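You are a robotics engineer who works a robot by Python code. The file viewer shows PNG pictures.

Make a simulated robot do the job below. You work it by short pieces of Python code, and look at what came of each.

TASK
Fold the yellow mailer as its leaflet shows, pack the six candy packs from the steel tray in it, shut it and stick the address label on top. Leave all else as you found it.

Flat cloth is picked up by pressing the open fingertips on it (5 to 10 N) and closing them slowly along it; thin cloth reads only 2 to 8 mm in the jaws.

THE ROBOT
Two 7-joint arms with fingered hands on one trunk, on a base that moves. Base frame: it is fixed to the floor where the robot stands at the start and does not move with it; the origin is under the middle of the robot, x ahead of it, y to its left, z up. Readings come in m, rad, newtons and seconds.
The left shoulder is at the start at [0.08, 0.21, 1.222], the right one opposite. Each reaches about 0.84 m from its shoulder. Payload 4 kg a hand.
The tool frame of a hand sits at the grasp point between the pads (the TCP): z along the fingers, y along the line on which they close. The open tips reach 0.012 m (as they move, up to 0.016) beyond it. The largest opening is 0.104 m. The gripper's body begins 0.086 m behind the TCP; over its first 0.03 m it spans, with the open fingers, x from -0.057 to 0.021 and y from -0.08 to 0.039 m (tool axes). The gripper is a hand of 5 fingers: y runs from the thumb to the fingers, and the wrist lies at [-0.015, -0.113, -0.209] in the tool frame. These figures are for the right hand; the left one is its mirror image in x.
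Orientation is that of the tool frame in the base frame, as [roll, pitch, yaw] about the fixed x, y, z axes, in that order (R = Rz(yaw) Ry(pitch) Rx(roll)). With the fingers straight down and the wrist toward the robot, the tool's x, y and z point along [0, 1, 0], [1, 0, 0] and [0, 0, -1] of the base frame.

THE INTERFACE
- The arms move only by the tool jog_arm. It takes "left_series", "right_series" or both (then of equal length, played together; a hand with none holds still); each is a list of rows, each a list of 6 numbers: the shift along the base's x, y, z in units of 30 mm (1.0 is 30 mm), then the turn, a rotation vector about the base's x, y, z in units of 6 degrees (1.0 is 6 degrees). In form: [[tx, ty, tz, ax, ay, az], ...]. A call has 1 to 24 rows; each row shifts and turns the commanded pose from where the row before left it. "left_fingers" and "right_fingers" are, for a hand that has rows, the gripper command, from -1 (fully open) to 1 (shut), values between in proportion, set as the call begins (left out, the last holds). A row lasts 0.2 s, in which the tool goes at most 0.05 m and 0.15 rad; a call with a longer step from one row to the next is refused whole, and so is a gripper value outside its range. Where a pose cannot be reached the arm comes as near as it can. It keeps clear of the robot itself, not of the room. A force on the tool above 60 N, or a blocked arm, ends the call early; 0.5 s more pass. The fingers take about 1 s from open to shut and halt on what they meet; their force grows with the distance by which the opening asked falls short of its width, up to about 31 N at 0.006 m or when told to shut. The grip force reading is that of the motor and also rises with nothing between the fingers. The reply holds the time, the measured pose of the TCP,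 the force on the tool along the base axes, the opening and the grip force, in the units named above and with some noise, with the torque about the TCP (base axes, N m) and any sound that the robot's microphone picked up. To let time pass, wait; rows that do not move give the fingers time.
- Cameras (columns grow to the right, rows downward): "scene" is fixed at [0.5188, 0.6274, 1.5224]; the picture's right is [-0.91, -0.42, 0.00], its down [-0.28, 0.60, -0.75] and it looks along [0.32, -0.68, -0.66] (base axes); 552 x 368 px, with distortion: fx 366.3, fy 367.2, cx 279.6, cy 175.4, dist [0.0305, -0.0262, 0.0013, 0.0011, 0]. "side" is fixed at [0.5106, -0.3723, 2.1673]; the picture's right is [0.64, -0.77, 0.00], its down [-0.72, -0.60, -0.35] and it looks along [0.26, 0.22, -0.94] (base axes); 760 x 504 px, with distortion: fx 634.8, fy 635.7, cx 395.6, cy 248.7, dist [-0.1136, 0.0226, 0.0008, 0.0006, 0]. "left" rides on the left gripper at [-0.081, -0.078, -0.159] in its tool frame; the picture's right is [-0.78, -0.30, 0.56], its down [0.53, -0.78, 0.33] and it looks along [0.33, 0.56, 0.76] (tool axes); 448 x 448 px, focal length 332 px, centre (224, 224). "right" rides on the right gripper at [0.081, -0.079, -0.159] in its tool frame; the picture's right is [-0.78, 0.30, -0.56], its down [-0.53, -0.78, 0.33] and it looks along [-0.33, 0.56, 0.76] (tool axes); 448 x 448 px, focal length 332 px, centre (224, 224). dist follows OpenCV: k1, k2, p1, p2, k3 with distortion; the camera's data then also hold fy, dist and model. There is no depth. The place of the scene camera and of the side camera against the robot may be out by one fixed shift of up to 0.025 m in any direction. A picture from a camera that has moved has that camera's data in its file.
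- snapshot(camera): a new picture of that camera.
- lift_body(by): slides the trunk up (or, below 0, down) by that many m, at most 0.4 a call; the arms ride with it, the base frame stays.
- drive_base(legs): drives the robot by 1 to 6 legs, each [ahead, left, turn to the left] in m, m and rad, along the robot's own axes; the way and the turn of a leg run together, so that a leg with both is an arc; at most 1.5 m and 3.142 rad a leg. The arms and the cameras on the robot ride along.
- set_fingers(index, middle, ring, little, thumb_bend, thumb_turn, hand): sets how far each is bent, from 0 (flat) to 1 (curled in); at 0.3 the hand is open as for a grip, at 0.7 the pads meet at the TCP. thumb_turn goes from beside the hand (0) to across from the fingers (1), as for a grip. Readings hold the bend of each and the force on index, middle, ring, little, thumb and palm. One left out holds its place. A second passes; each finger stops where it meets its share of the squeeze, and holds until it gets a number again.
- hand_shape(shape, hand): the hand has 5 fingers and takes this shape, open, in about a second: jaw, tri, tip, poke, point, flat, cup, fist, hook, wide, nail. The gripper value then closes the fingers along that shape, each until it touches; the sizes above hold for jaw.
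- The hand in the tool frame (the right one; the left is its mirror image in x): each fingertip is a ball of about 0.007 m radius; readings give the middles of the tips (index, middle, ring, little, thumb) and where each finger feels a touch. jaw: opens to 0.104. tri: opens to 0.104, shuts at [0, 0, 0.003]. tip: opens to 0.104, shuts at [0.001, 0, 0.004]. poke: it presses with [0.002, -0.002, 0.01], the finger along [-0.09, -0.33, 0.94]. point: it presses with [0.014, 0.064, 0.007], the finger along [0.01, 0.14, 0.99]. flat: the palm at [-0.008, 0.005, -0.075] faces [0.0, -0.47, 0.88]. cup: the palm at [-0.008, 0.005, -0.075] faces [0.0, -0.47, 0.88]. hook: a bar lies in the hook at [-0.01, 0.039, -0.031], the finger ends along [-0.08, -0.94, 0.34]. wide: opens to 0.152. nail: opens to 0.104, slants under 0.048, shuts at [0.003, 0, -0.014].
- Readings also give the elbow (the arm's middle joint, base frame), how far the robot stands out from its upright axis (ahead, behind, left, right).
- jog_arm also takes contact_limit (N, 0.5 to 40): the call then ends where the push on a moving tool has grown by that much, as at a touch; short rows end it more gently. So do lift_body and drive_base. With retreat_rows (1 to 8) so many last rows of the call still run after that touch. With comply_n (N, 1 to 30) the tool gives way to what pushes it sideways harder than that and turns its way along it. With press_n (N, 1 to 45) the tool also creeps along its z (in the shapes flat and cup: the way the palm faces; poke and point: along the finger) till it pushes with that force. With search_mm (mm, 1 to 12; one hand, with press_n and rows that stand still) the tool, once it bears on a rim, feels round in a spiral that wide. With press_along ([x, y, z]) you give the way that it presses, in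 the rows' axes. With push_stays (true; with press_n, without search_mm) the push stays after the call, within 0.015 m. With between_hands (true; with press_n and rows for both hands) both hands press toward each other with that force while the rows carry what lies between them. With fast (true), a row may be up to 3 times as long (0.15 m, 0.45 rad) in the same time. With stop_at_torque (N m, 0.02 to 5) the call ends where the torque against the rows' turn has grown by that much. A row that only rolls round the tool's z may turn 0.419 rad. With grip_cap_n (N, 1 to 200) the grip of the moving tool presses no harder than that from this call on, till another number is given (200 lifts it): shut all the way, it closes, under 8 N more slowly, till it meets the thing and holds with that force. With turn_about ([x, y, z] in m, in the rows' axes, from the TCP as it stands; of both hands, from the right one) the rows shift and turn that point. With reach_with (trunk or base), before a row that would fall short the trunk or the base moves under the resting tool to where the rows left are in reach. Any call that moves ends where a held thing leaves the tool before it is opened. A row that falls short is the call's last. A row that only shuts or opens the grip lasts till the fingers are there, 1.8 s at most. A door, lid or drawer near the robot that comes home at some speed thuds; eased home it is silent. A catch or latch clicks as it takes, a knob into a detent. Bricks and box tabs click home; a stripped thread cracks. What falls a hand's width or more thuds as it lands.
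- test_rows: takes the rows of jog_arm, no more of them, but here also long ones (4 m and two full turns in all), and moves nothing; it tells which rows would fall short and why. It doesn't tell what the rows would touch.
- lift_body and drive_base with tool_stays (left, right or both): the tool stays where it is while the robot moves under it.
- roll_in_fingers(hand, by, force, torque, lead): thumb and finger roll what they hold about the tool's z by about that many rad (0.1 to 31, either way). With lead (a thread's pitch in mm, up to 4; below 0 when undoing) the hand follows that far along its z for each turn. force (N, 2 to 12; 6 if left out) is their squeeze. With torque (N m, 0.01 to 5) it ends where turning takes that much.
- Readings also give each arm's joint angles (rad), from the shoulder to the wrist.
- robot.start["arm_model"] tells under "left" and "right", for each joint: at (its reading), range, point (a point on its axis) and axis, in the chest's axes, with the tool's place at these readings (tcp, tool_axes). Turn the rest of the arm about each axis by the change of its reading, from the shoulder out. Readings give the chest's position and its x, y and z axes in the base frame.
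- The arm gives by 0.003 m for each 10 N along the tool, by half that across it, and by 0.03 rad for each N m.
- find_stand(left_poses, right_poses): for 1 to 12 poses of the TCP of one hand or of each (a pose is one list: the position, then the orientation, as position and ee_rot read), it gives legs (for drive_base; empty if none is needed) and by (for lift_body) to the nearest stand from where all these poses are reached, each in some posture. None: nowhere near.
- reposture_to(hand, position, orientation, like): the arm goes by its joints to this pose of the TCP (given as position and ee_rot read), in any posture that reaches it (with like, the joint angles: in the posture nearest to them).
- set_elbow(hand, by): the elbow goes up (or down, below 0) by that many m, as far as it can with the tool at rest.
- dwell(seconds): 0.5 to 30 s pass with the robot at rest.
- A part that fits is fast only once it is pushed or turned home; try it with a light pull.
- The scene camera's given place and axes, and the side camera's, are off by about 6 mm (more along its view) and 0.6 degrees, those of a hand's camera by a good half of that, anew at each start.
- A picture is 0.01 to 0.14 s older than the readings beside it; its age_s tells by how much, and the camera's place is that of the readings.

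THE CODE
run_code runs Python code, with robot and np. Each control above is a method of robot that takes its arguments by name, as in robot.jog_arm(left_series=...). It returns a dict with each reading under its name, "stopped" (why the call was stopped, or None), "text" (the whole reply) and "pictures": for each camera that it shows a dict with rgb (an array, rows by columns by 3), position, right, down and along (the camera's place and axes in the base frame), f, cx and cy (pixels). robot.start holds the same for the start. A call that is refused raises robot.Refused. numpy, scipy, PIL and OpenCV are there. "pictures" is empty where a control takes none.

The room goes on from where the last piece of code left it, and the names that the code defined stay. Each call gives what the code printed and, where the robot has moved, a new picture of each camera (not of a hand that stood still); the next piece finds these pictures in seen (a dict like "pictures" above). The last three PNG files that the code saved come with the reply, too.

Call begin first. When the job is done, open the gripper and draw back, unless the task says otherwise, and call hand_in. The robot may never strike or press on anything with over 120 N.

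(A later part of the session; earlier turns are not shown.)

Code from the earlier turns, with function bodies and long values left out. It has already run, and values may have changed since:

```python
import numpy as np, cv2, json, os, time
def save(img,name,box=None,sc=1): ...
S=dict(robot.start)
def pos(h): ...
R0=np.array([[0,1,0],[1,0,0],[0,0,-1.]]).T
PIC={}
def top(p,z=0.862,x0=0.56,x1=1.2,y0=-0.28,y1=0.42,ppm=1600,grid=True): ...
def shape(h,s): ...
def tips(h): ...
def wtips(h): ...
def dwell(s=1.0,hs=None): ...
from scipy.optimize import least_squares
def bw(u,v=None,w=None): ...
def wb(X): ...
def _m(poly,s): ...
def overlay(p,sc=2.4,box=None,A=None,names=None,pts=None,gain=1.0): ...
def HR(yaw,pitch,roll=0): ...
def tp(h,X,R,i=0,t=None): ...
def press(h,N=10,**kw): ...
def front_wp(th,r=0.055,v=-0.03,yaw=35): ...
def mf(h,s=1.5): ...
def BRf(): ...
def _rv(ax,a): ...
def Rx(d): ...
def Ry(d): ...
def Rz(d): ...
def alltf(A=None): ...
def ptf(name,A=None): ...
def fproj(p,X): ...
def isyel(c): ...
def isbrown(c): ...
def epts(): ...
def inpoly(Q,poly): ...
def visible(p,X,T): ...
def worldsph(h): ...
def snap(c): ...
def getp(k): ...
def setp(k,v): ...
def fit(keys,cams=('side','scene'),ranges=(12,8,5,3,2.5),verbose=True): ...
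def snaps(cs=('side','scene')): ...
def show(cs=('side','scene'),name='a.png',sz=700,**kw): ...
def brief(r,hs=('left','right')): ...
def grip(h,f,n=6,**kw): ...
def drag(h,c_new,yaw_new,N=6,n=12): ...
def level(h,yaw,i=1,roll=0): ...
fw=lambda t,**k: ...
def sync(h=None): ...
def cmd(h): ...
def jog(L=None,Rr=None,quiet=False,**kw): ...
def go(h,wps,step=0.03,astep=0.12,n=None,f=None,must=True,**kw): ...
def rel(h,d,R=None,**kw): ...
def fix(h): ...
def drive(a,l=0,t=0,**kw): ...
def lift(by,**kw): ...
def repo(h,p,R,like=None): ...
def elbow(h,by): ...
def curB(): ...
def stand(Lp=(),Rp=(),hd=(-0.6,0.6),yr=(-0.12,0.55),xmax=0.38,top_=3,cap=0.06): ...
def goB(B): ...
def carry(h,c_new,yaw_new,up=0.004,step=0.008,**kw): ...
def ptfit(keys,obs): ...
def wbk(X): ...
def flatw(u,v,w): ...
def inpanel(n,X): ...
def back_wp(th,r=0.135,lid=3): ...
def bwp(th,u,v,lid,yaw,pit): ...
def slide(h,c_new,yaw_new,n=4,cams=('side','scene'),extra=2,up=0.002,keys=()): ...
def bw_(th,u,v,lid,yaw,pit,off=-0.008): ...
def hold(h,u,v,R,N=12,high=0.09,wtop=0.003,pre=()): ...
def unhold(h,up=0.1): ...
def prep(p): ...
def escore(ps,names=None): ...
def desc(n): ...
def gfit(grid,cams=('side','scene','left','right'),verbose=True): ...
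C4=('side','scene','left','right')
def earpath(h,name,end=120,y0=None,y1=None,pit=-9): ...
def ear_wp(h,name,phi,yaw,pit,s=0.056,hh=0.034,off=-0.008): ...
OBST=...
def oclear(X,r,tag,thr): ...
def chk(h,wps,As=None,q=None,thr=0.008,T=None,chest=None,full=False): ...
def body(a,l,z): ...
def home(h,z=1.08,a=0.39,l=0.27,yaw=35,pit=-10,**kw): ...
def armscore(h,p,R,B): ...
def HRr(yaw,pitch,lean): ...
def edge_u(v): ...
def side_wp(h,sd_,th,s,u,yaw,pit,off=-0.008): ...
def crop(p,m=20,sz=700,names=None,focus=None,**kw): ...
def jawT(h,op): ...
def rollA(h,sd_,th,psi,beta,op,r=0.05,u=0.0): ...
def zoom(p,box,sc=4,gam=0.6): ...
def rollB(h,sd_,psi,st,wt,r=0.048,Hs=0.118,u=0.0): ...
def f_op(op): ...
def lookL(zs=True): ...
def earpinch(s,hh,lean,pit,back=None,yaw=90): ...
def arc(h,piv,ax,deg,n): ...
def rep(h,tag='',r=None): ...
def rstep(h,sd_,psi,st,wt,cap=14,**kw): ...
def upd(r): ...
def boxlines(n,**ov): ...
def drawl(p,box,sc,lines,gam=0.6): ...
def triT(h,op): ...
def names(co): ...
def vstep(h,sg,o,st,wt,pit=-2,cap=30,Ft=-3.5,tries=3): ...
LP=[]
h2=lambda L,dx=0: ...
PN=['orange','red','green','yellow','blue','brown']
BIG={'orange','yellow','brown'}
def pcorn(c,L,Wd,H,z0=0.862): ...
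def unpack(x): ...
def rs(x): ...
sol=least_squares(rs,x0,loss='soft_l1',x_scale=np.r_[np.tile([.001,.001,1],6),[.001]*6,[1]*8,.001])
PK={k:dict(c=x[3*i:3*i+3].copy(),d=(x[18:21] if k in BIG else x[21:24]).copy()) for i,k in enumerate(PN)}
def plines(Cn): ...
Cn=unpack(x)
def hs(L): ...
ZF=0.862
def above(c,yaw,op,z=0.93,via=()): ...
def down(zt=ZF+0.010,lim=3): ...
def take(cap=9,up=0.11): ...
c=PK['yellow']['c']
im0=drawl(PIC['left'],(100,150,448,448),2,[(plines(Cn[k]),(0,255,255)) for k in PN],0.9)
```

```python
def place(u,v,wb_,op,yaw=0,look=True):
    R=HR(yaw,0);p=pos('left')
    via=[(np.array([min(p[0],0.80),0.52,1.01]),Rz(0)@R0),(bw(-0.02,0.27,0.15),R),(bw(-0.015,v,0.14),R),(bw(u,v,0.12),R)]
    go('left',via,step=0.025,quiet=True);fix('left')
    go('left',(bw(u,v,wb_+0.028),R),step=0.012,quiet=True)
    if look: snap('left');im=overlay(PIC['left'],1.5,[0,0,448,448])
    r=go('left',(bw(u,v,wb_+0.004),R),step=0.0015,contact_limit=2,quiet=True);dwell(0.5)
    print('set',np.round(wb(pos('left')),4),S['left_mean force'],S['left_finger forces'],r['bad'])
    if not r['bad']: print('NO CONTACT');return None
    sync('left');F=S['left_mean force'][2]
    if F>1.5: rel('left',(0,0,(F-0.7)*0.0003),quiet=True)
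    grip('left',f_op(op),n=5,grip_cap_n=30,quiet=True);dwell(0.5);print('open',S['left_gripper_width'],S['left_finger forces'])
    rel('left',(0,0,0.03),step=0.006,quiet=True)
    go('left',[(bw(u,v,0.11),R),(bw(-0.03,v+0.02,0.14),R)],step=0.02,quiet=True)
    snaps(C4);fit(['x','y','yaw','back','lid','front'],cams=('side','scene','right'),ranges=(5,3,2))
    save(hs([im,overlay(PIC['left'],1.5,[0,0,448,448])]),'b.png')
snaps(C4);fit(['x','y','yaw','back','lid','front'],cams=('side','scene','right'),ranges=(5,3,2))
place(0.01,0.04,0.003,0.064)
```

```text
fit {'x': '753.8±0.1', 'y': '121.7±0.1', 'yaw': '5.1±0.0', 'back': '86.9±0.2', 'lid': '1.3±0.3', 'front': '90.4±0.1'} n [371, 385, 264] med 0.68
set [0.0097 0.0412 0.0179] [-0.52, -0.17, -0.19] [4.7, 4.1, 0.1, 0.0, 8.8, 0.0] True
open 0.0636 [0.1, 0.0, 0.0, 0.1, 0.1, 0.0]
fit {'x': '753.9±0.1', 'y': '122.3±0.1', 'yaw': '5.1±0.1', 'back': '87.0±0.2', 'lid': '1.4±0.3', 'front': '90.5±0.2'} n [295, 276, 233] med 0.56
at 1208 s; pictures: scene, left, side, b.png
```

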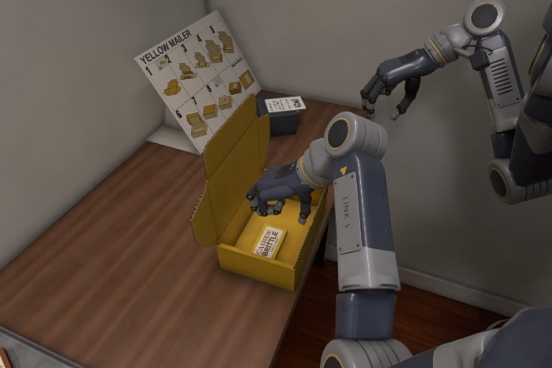

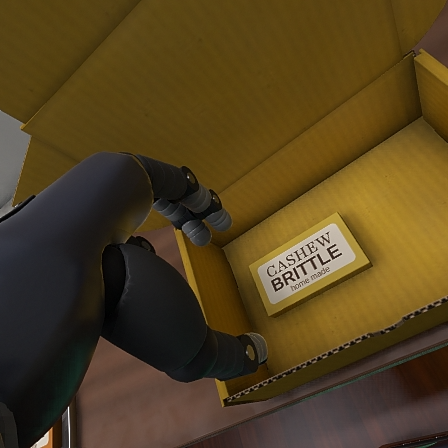

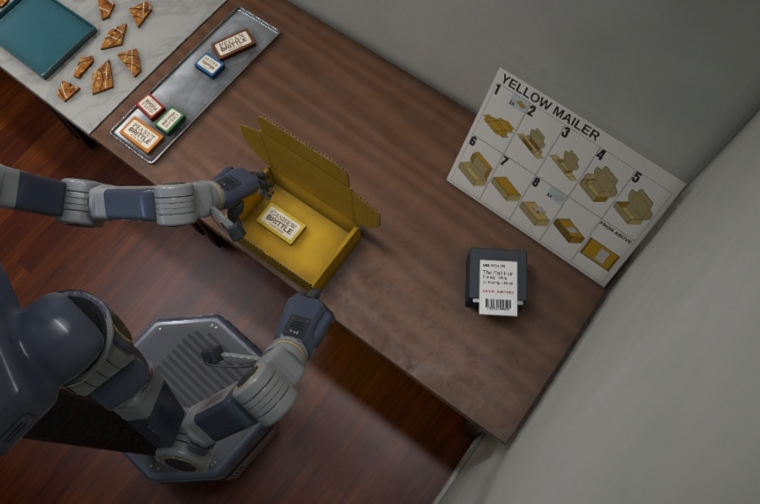

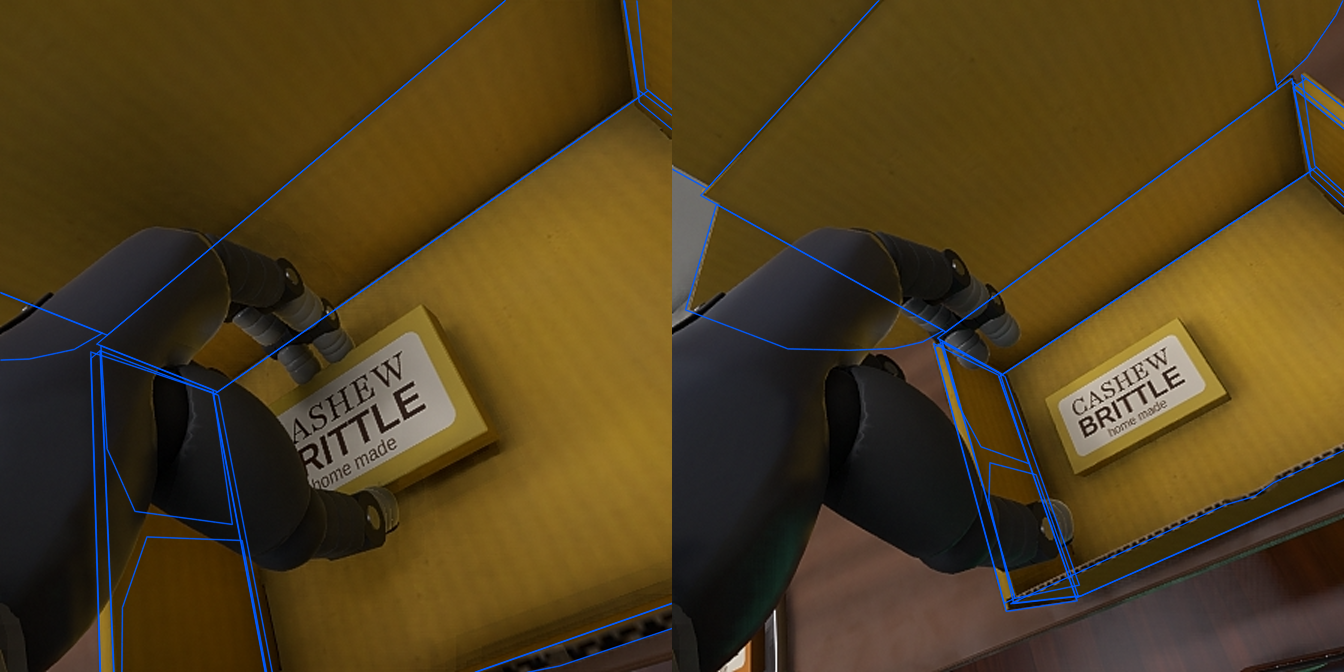

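```python
ZF=0.8645
_rs=rs
def rs2(x): o=_rs(x);o[-1]=(x[32]-ZF)*5000;return o
sol=least_squares(rs2,sol.x,loss='soft_l1',x_scale=np.r_[np.tile([.001,.001,1],6),[.001]*6,[1]*8,.001]);x=sol.x
print(np.round(x[:18].reshape(6,3),4),np.round(x[18:],4))
PK={k:dict(c=x[3*i:3*i+3].copy(),d=(x[18:21] if k in BIG else x[21:24]).copy()) for i,k in enumerate(PN)};Cn=unpack(x)
def back_to_tray(): return [(bw(-0.03,0.27,0.15),HR(0,0)),(np.array([0.74,0.52,1.01]),R0)]
c=PK['red']['c'];above(c+[0.003,0,0],c[2]-90,0.054,via=back_to_tray(),z=0.915)
snap('left')
def topv(z,c,d=0.075): return top(PIC['left'],z=z,x0=c[0]-d,x1=c[0]+d,y0=c[1]-d,y1=c[1]+d,ppm=5000)
save(hs([drawl(PIC['left'],(100,150,448,448),2.5,[(plines(Cn[k]),(0,255,255)) for k in PN if k!='yellow'],0.9),topv(0.88,c)]),'b.png')
print(np.round(wtips('left')[[0,1,4]],4))
```

```text
[[  0.7061   0.578   94.3267]
 [  0.7714   0.6182  87.2872]
 [  0.7755   0.5517   5.0145]
 [  0.8678   0.5877  94.1111]
 [  0.9433   0.5932  93.5786]
 [  1.0334   0.5947 -19.0002]] [ 0.0981  0.0539  0.0107  0.0602  0.0433  0.0147 -0.4146 -0.6172  0.      0.      0.0603  0.8745 -1.4787  1.9795  0.8645]
[[0.8081 0.6054 0.9116]
 [0.808  0.6237 0.9107]
 [0.74   0.6176 0.9113]]
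at 1214 s; pictures: scene, left, side, b.png
```

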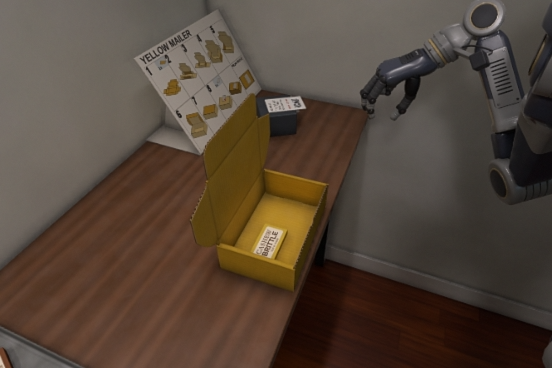

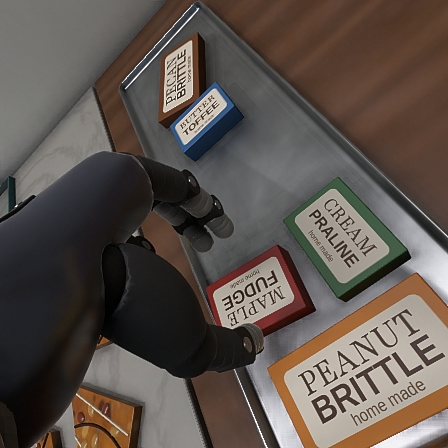

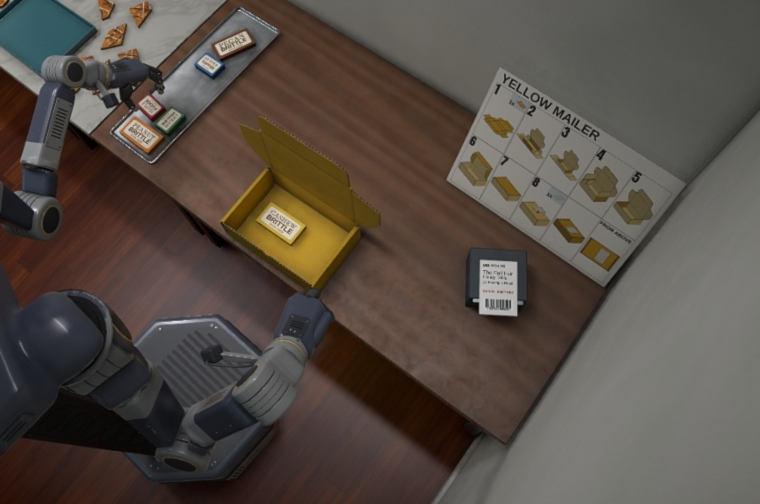

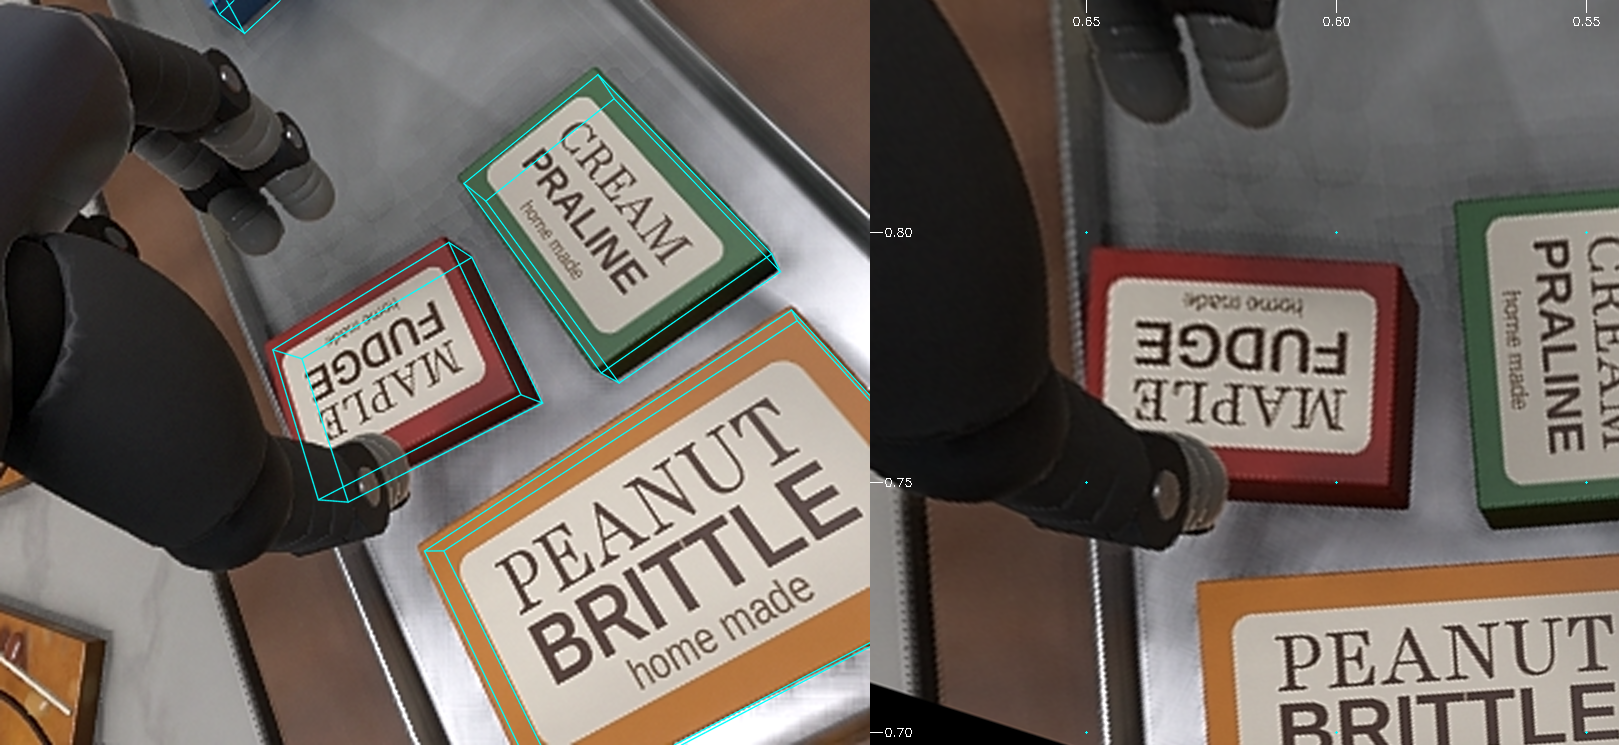

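```python
rel('left',(0.001,-0.002,0),quiet=True)
r=down(ZF+0.009)
if pos('left')[2]<ZF+0.019:
    z0=take()
    if 0.036<S['left_gripper_width']<0.047: place(0.01,-0.055,0.003,0.053)
```

```text
down [0.7755 0.6167 0.8756] tips z [0.0079 0.007  0.0078] [0.4, 0.0, 0.0, 0.0, 1.1, 0.0] [0.2, -0.58, 1.38] True
grip 0.0391 [4.4, 4.4, 0.0, 0.1, 8.8, 0.0] tips z [0.0093 0.0106 0.0107]
lift 0.0391 [4.5, 4.3, 0.1, 0.0, 8.8, 0.0] [0.12, -0.17, -0.29]
set [ 0.0101 -0.0543  0.0161] [0.29, -0.08, 0.29] [4.4, 4.0, 0.0, 0.0, 8.2, 0.0] True
open 0.0537 [0.0, 0.0, 0.0, 0.0, 0.1, 0.0]
fit {'x': '754.2±0.1', 'y': '122.3±0.1', 'yaw': '5.1±0.0', 'back': '87.0±0.2', 'lid': '1.4±0.3', 'front': '90.6±0.2'} n [284, 377, 224] med 0.71
at 1246 s; pictures: scene, left, side, b.png
```

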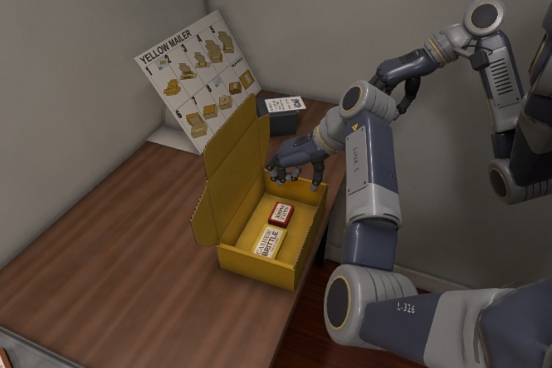

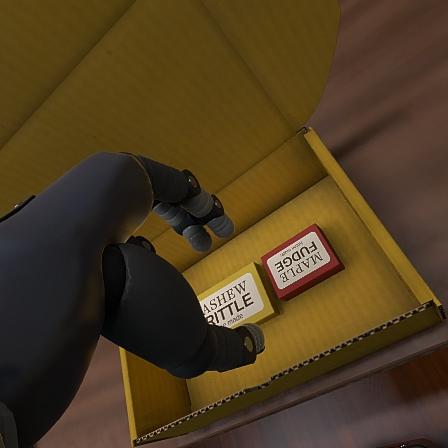

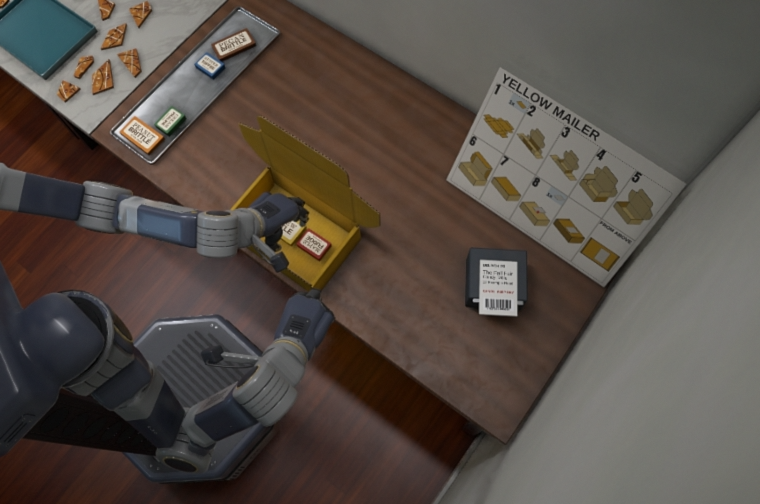

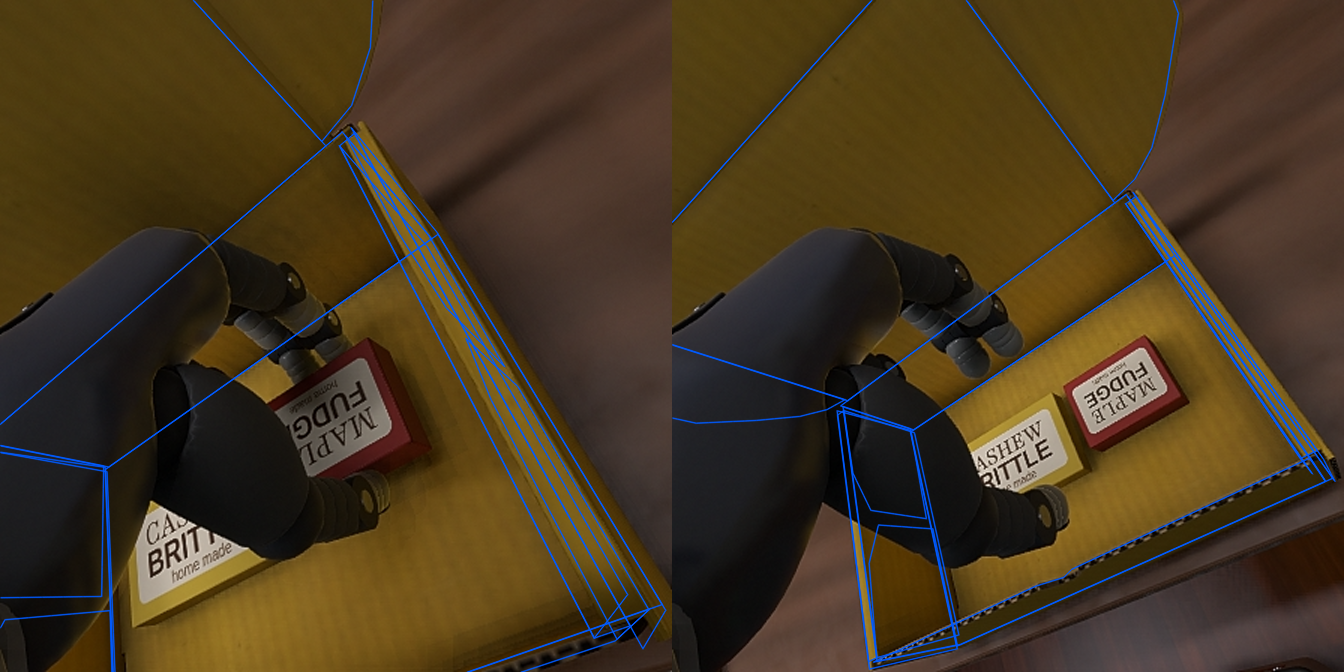

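```python
c=PK['orange']['c'];above(c+[0.004,0.011,0],c[2]-90,0.064,via=back_to_tray(),z=0.915)
snap('left')
save(hs([drawl(PIC['left'],(100,150,448,448),2.5,[(plines(Cn[k]),(0,255,255)) for k in ('orange','green')],0.9),topv(0.876,c)]),'b.png')
print(np.round(wtips('left')[[0,1,4]],4))
```

```text
[[0.7489 0.5828 0.9117]
 [0.7466 0.6012 0.9119]
 [0.6693 0.5864 0.9126]]
at 1253 s; pictures: scene, left, side, b.png
```

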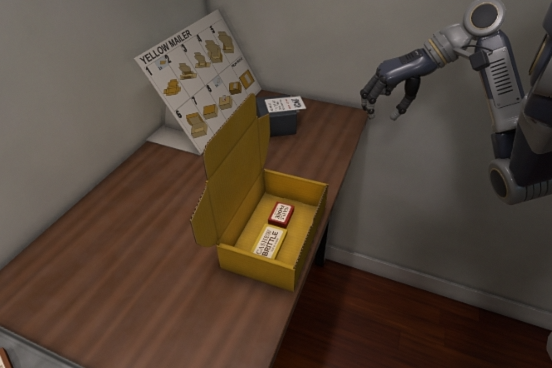

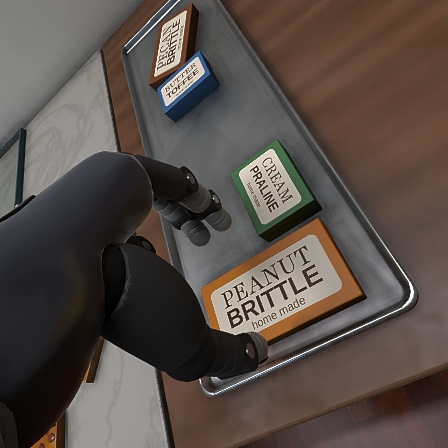

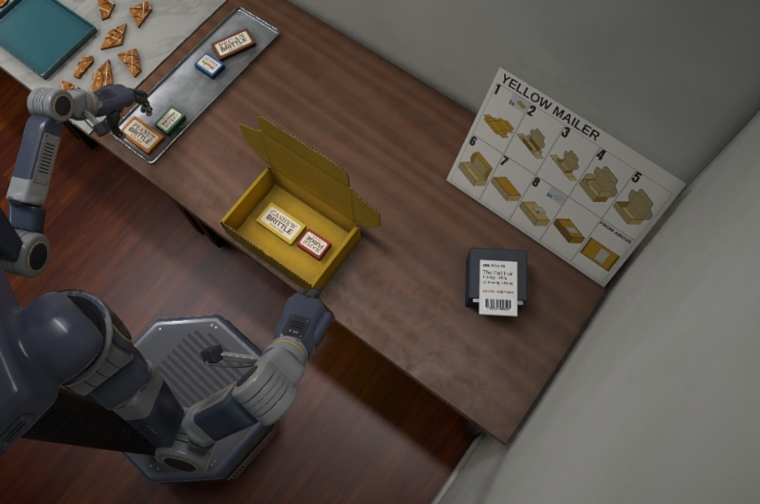

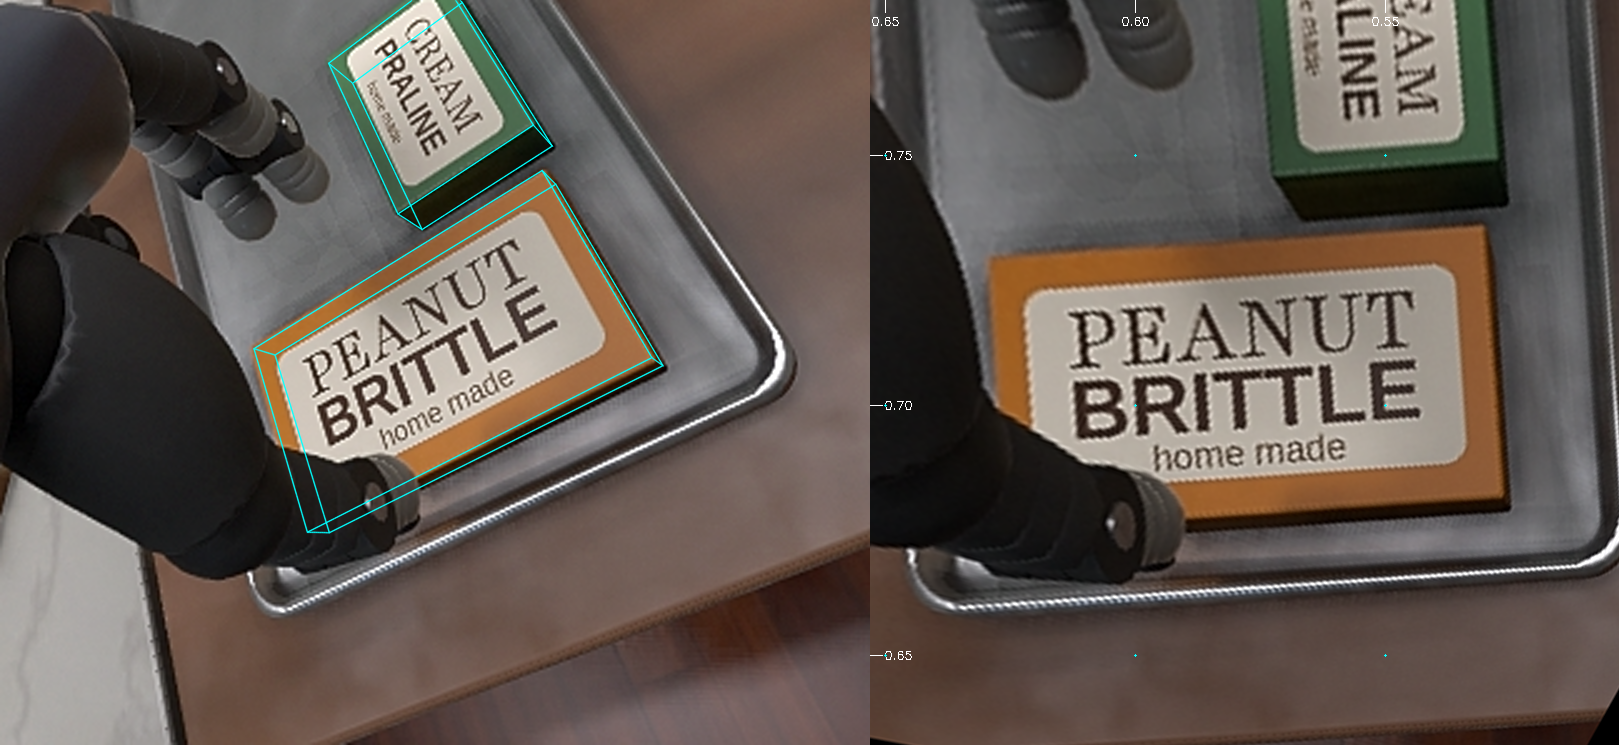

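```python
rel('left',(0.0025,0.001,0),quiet=True)
r=down(ZF+0.009,2.5)
for k in range(3):
    if wtips('left')[[0,1,4],2].max()<ZF+0.0095: break
    sync('left');rel('left',(0.002,0,0),quiet=True)
    p,R=cmd('left');r=go('left',(np.r_[p[:2],ZF+0.009],R),step=0.0015,contact_limit=2.5,quiet=True);dwell(0.5)
    print(np.round(wtips('left')[[0,1,4]]-[0,0,ZF],4).tolist(),S['left_finger forces'],S['left_mean force'])
if wtips('left')[[0,1,4],2].max()<ZF+0.0105:
    z0=take()
snap('left');save(zoom(PIC['left'],(100,150,448,448),2,0.9),'b.png')
```

```text
down [0.7128 0.5915 0.8763] tips z [0.0081 0.008  0.0089] [0.0, 1.3, 0.0, 0.1, 1.4, 0.0] [0.44, -0.09, 1.63] True
grip 0.0496 [4.1, 4.8, 0.1, 0.0, 9.0, 0.1] tips z [0.0073 0.0075 0.0076]
lift 0.0496 [4.0, 4.8, 0.0, 0.0, 8.9, 0.0] [0.06, -0.14, -0.75]
at 1266 s; pictures: scene, left, side, b.png
```

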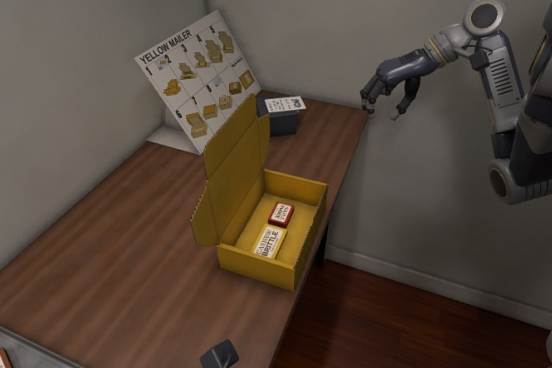

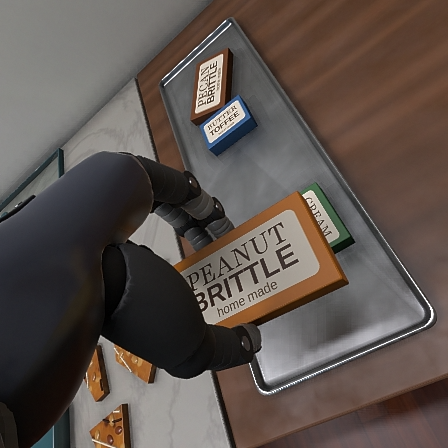

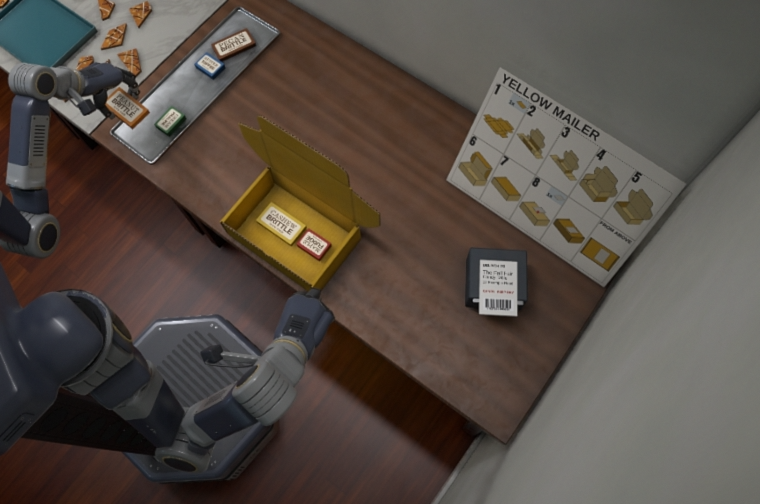

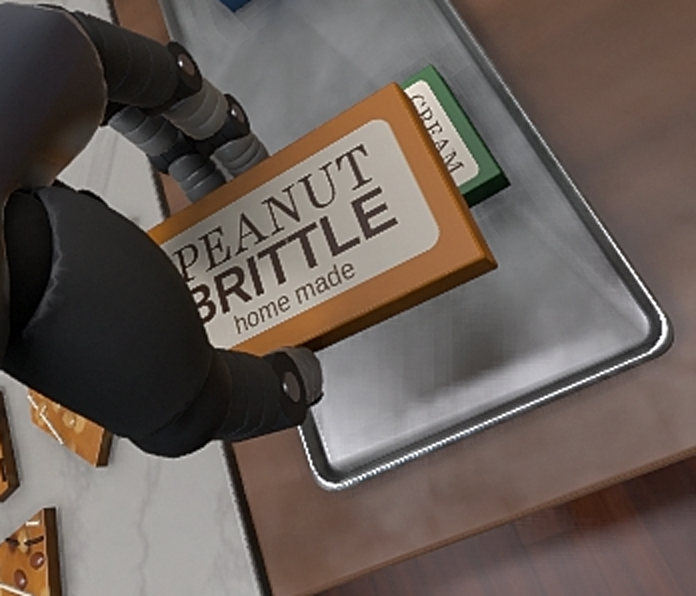

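```python
place(0.01,0.052,0.0135,0.064)
save(zoom(PIC['left'],(100,150,448,448),2,0.7),'c.png')
c=PK['blue']['c'];above(c+[-0.002,0.009,0],c[2]-90,0.052,via=back_to_tray(),z=0.915)
snap('left')
save(hs([drawl(PIC['left'],(100,150,448,448),2.5,[(plines(Cn[k]),(0,255,255)) for k in ('blue','brown')],0.9),topv(0.878,c)]),'a.png')
print(np.round(wtips('left')[[0,1,4]],4))
```

```text
set [0.0096 0.0512 0.0304] [0.11, 0.11, -0.63] [4.5, 4.4, 0.1, 0.0, 9.0, 0.0] True
open 0.0625 [0.0, 0.0, 0.1, 0.0, 0.0, 0.0]
fit {'x': '753.8±0.1', 'y': '121.7±0.1', 'yaw': '5.0±0.1', 'back': '87.0±0.2', 'lid': '1.4±0.3', 'front': '90.6±0.2'} n [319, 289, 248] med 0.62
[[0.9744 0.5979 0.9116]
 [0.9728 0.6149 0.9124]
 [0.9067 0.6024 0.9136]]
at 1289 s; pictures: scene, left, side, b.png, c.png, a.png
```

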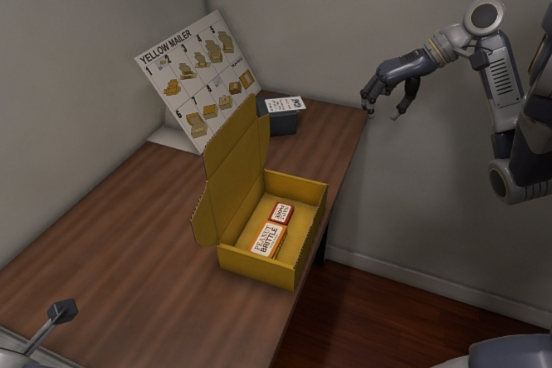

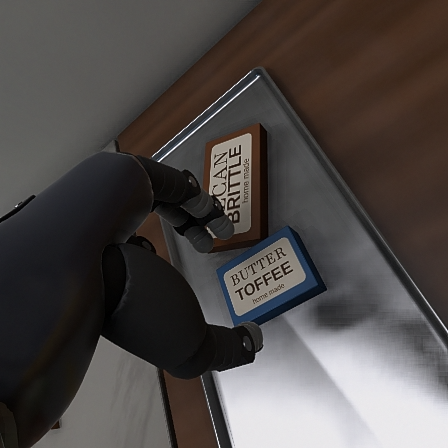

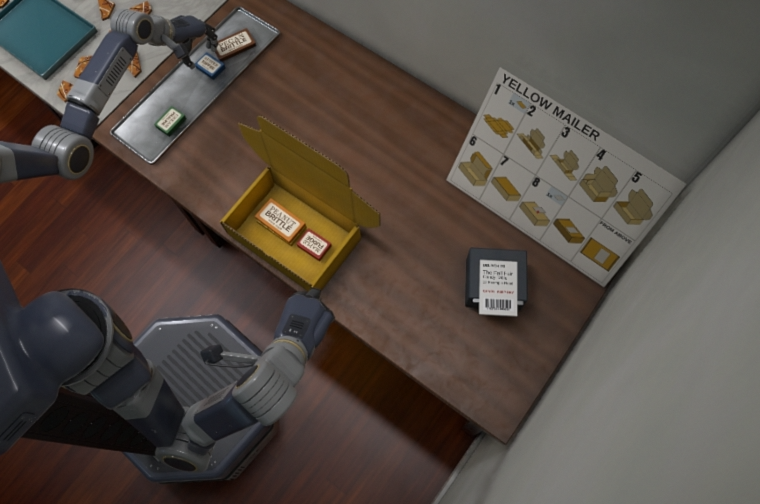

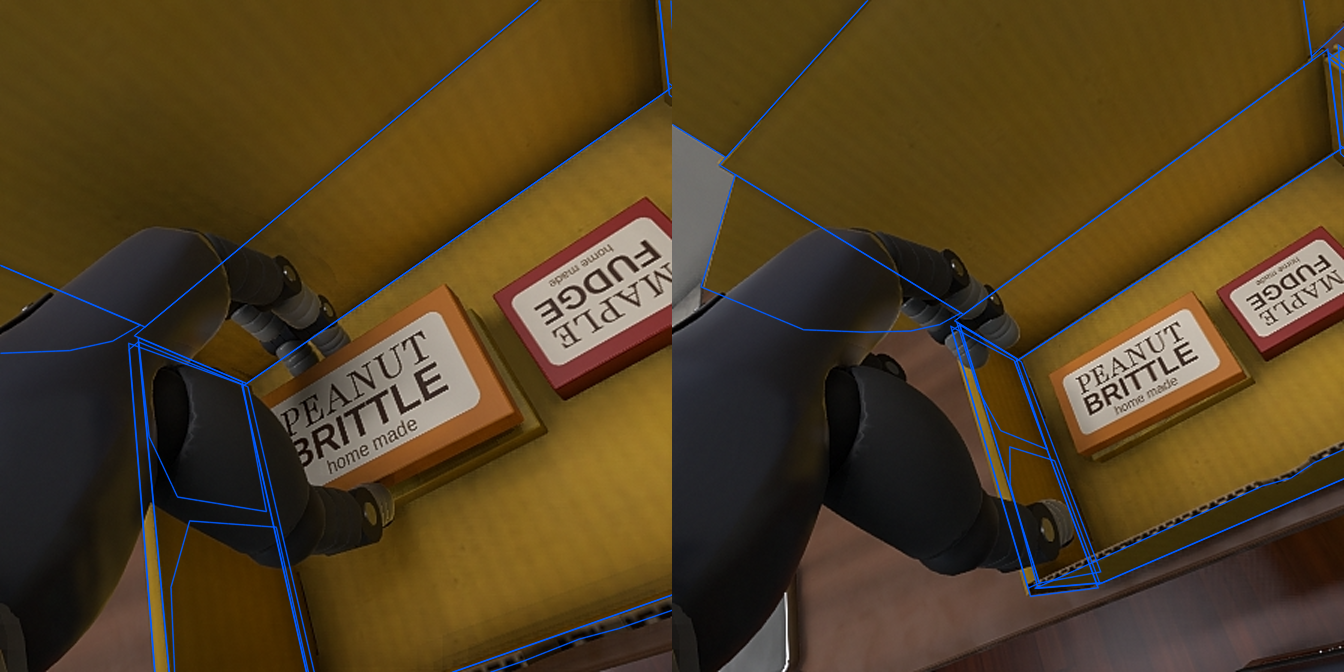

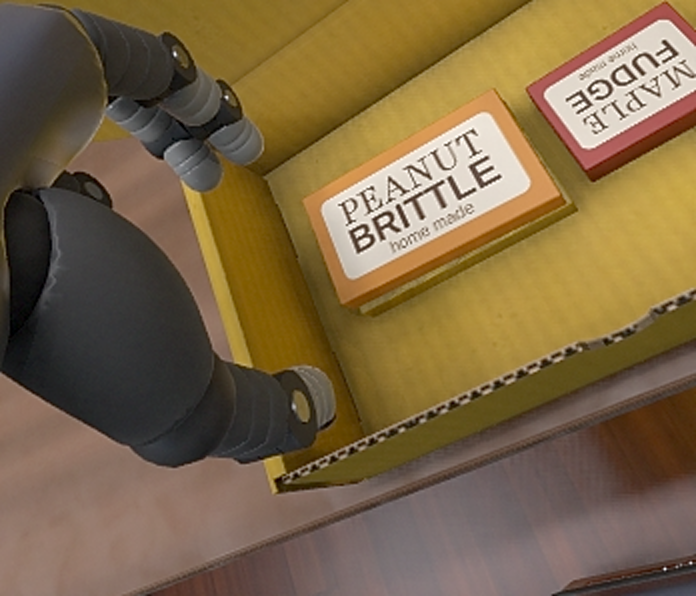

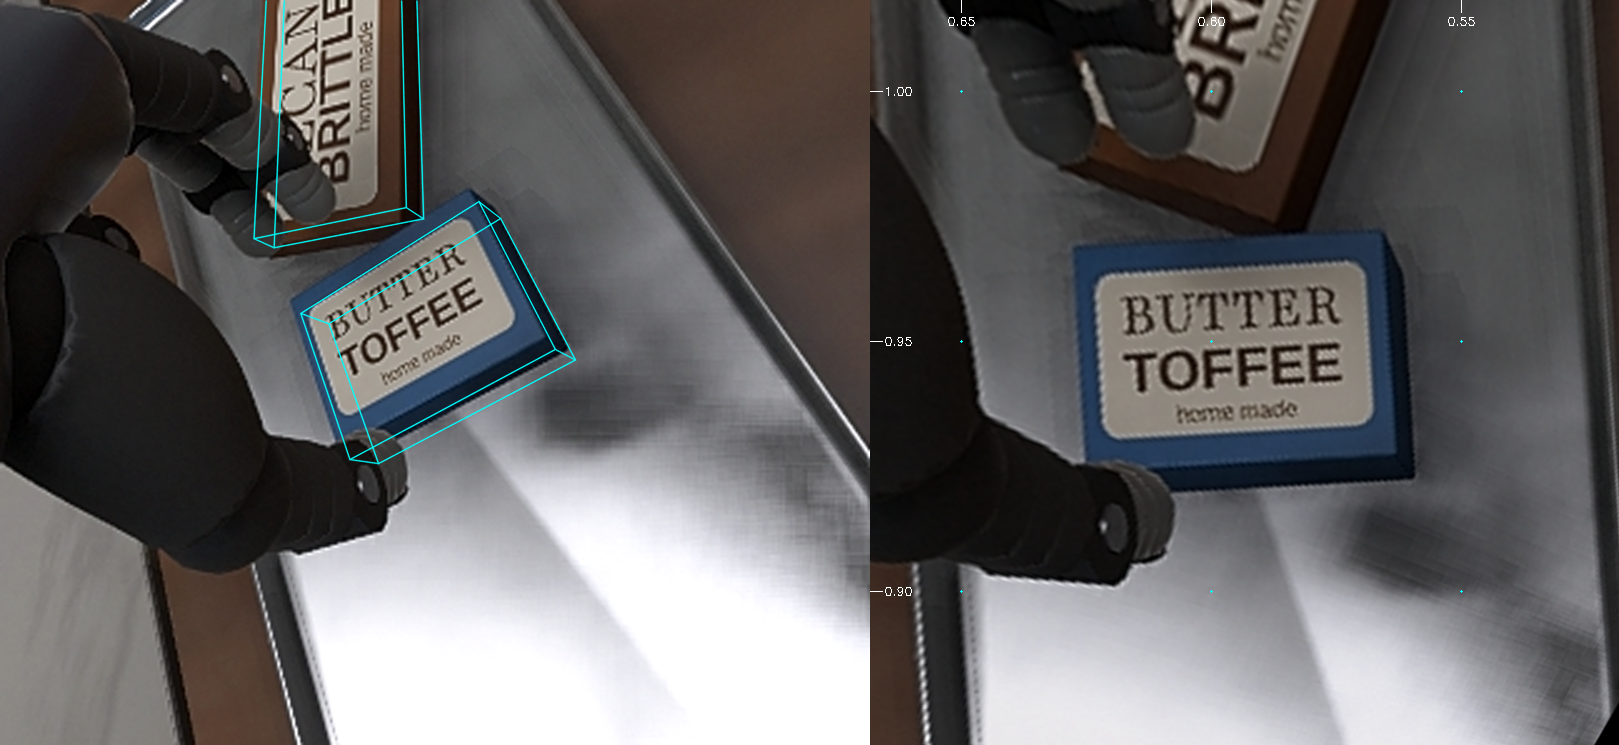

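```python
rel('left',(0.0012,0.001,0),quiet=True)
r=down(ZF+0.009,2.5)
if wtips('left')[[0,1,4],2].max()<ZF+0.015:
    z0=take();snap('left');save(zoom(PIC['left'],(100,150,448,448),2,0.9),'a.png')
    if 0.036<S['left_gripper_width']<0.047: place(0.01,-0.055+0.011,0.018,0.053)
```

```text
down [0.9412 0.6059 0.8888] tips z [0.02   0.0208 0.0219] [1.1, 0.3, 0.0, 0.0, 0.0, 0.0] [0.34, 0.35, 0.85] True
at 1294 s; pictures: scene, left, side
```

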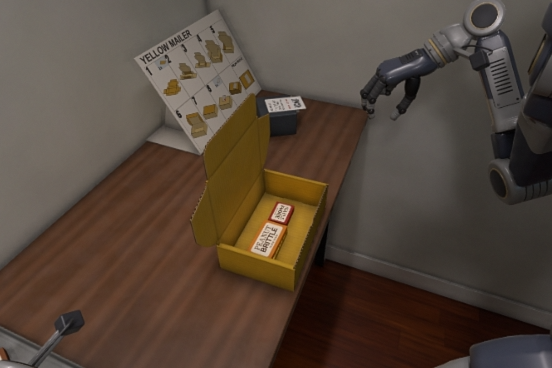

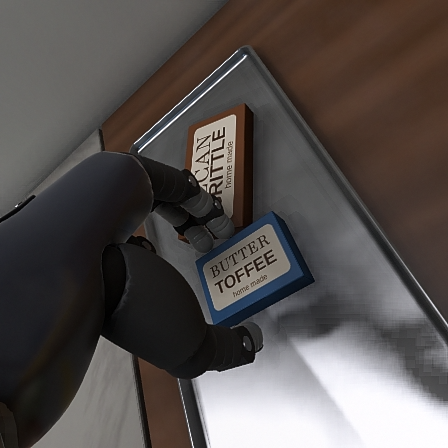

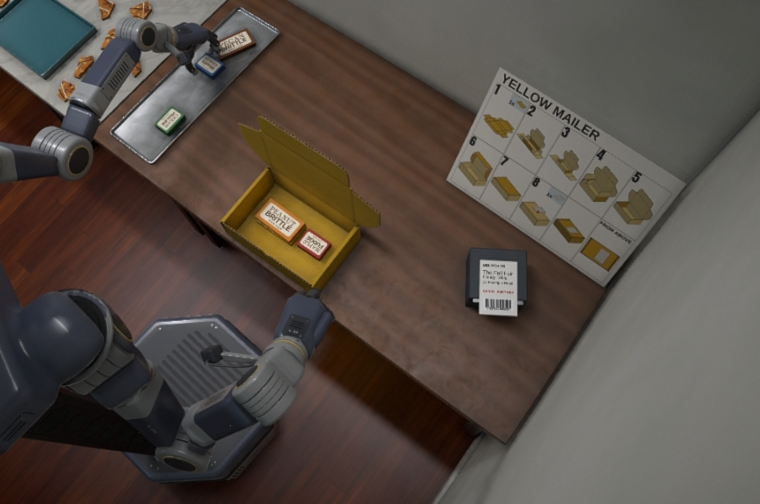

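```python
dwell(0.5);print(S.get('left_touch'),tips('left')[:2].tolist(),S['left_finger forces'],pos('left'),np.round(wtips('left')[:2],4))
snap('left');save(hs([zoom(PIC['left'],(150,170,330,350),4,0.7),topv(0.882,PK['blue']['c'])]),'a.png')
```

```text
[[-0.0111, 0.0341, 0.0122], None, None, None, None] [[-0.0092, 0.033, 0.0046], [0.0078, 0.0328, 0.0036]] [2.3, 0.0, 0.0, 0.1, 0.0, 0.1] [0.9411 0.6059 0.8894] [[0.9746 0.5988 0.8849]
 [0.9734 0.6157 0.8859]]
at 1294 s; pictures: scene, side, a.png
```

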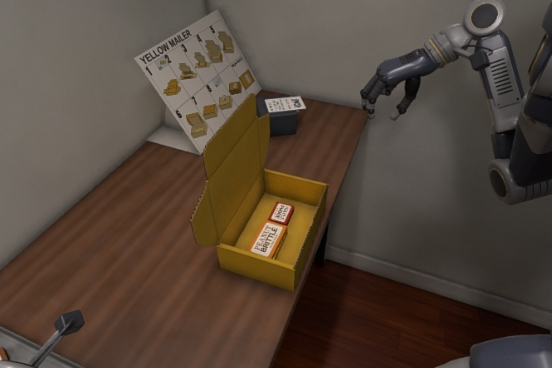

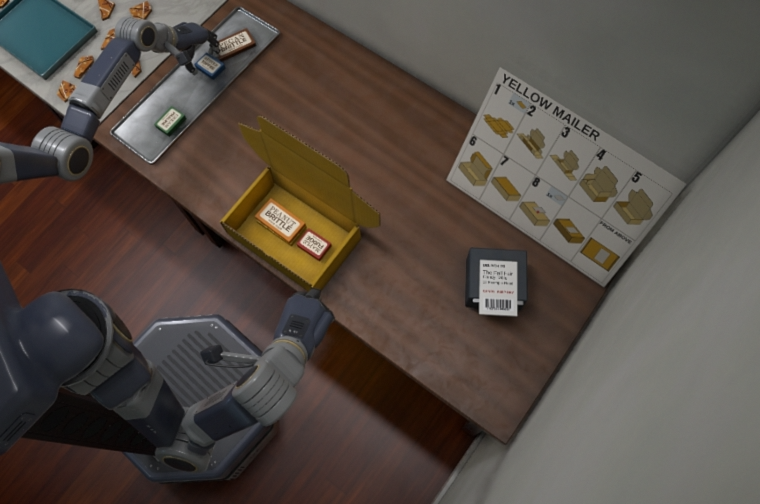

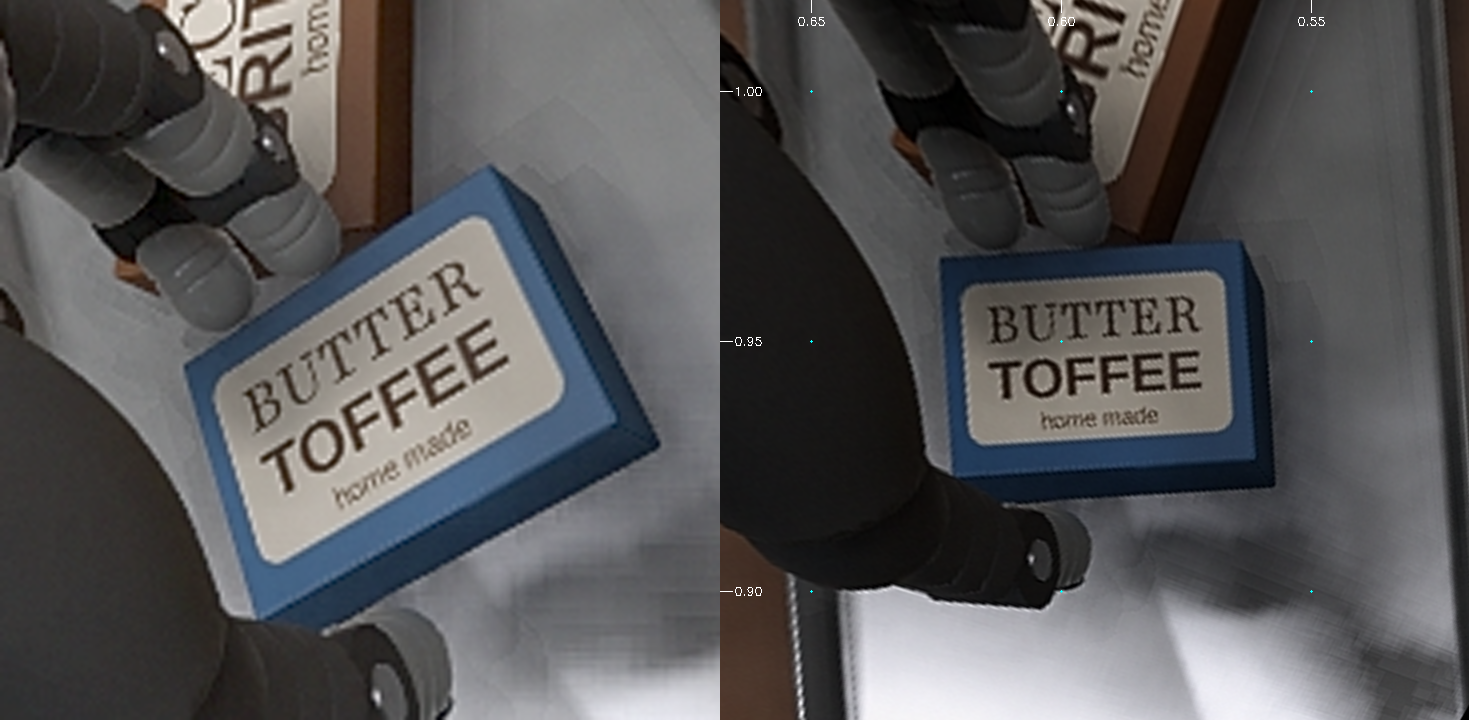

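```python
sync('left')
for d in [(-0.003,0,0.0005),(-0.004,0,-0.0015),(-0.005,0,-0.003),(-0.008,0,-0.003)]:
    r=rel('left',d,step=0.001,contact_limit=3,quiet=True);dwell(0.5);print(np.round(wtips('left')[0],4),S['left_finger forces'],S['left_mean force'],r['bad'])
    if r['bad']: break
p,R=cmd('left');r=go('left',(np.r_[p[:2],ZF+0.0125],R),step=0.0015,contact_limit=2.5,quiet=True);dwell(0.5)
print(np.round(wtips('left')[[0,1,4]]-[0,0,ZF],4).tolist(),S['left_finger forces'])
snap('left');save(hs([zoom(PIC['left'],(150,170,330,350),4,0.7),topv(0.882,pos('left'))]),'a.png')
```

```text
[0.9727 0.5974 0.8858] [0.3, 0.1, 0.0, 0.0, 0.0, 0.1] [0.5, 0.36, 0.77] False
[0.9682 0.5987 0.8862] [0.0, 0.0, 0.0, 0.0, 0.0, 0.0] [0.25, -0.38, -0.22] False
[0.9637 0.5968 0.8808] [0.4, 0.0, 0.0, 0.0, 0.1, 0.0] [0.38, 0.22, -0.08] False
[0.9537 0.5983 0.8794] [0.0, 0.0, 0.0, 0.0, 0.0, 0.0] [0.15, 0.17, 0.11] False
[[0.9545, 0.5989, 0.0105], [0.9531, 0.6164, 0.0105], [0.887, 0.6032, 0.0119]] [0.4, 0.1, 0.1, 0.0, 0.1, 0.1]
at 1304 s; pictures: scene, left, side, a.png
```

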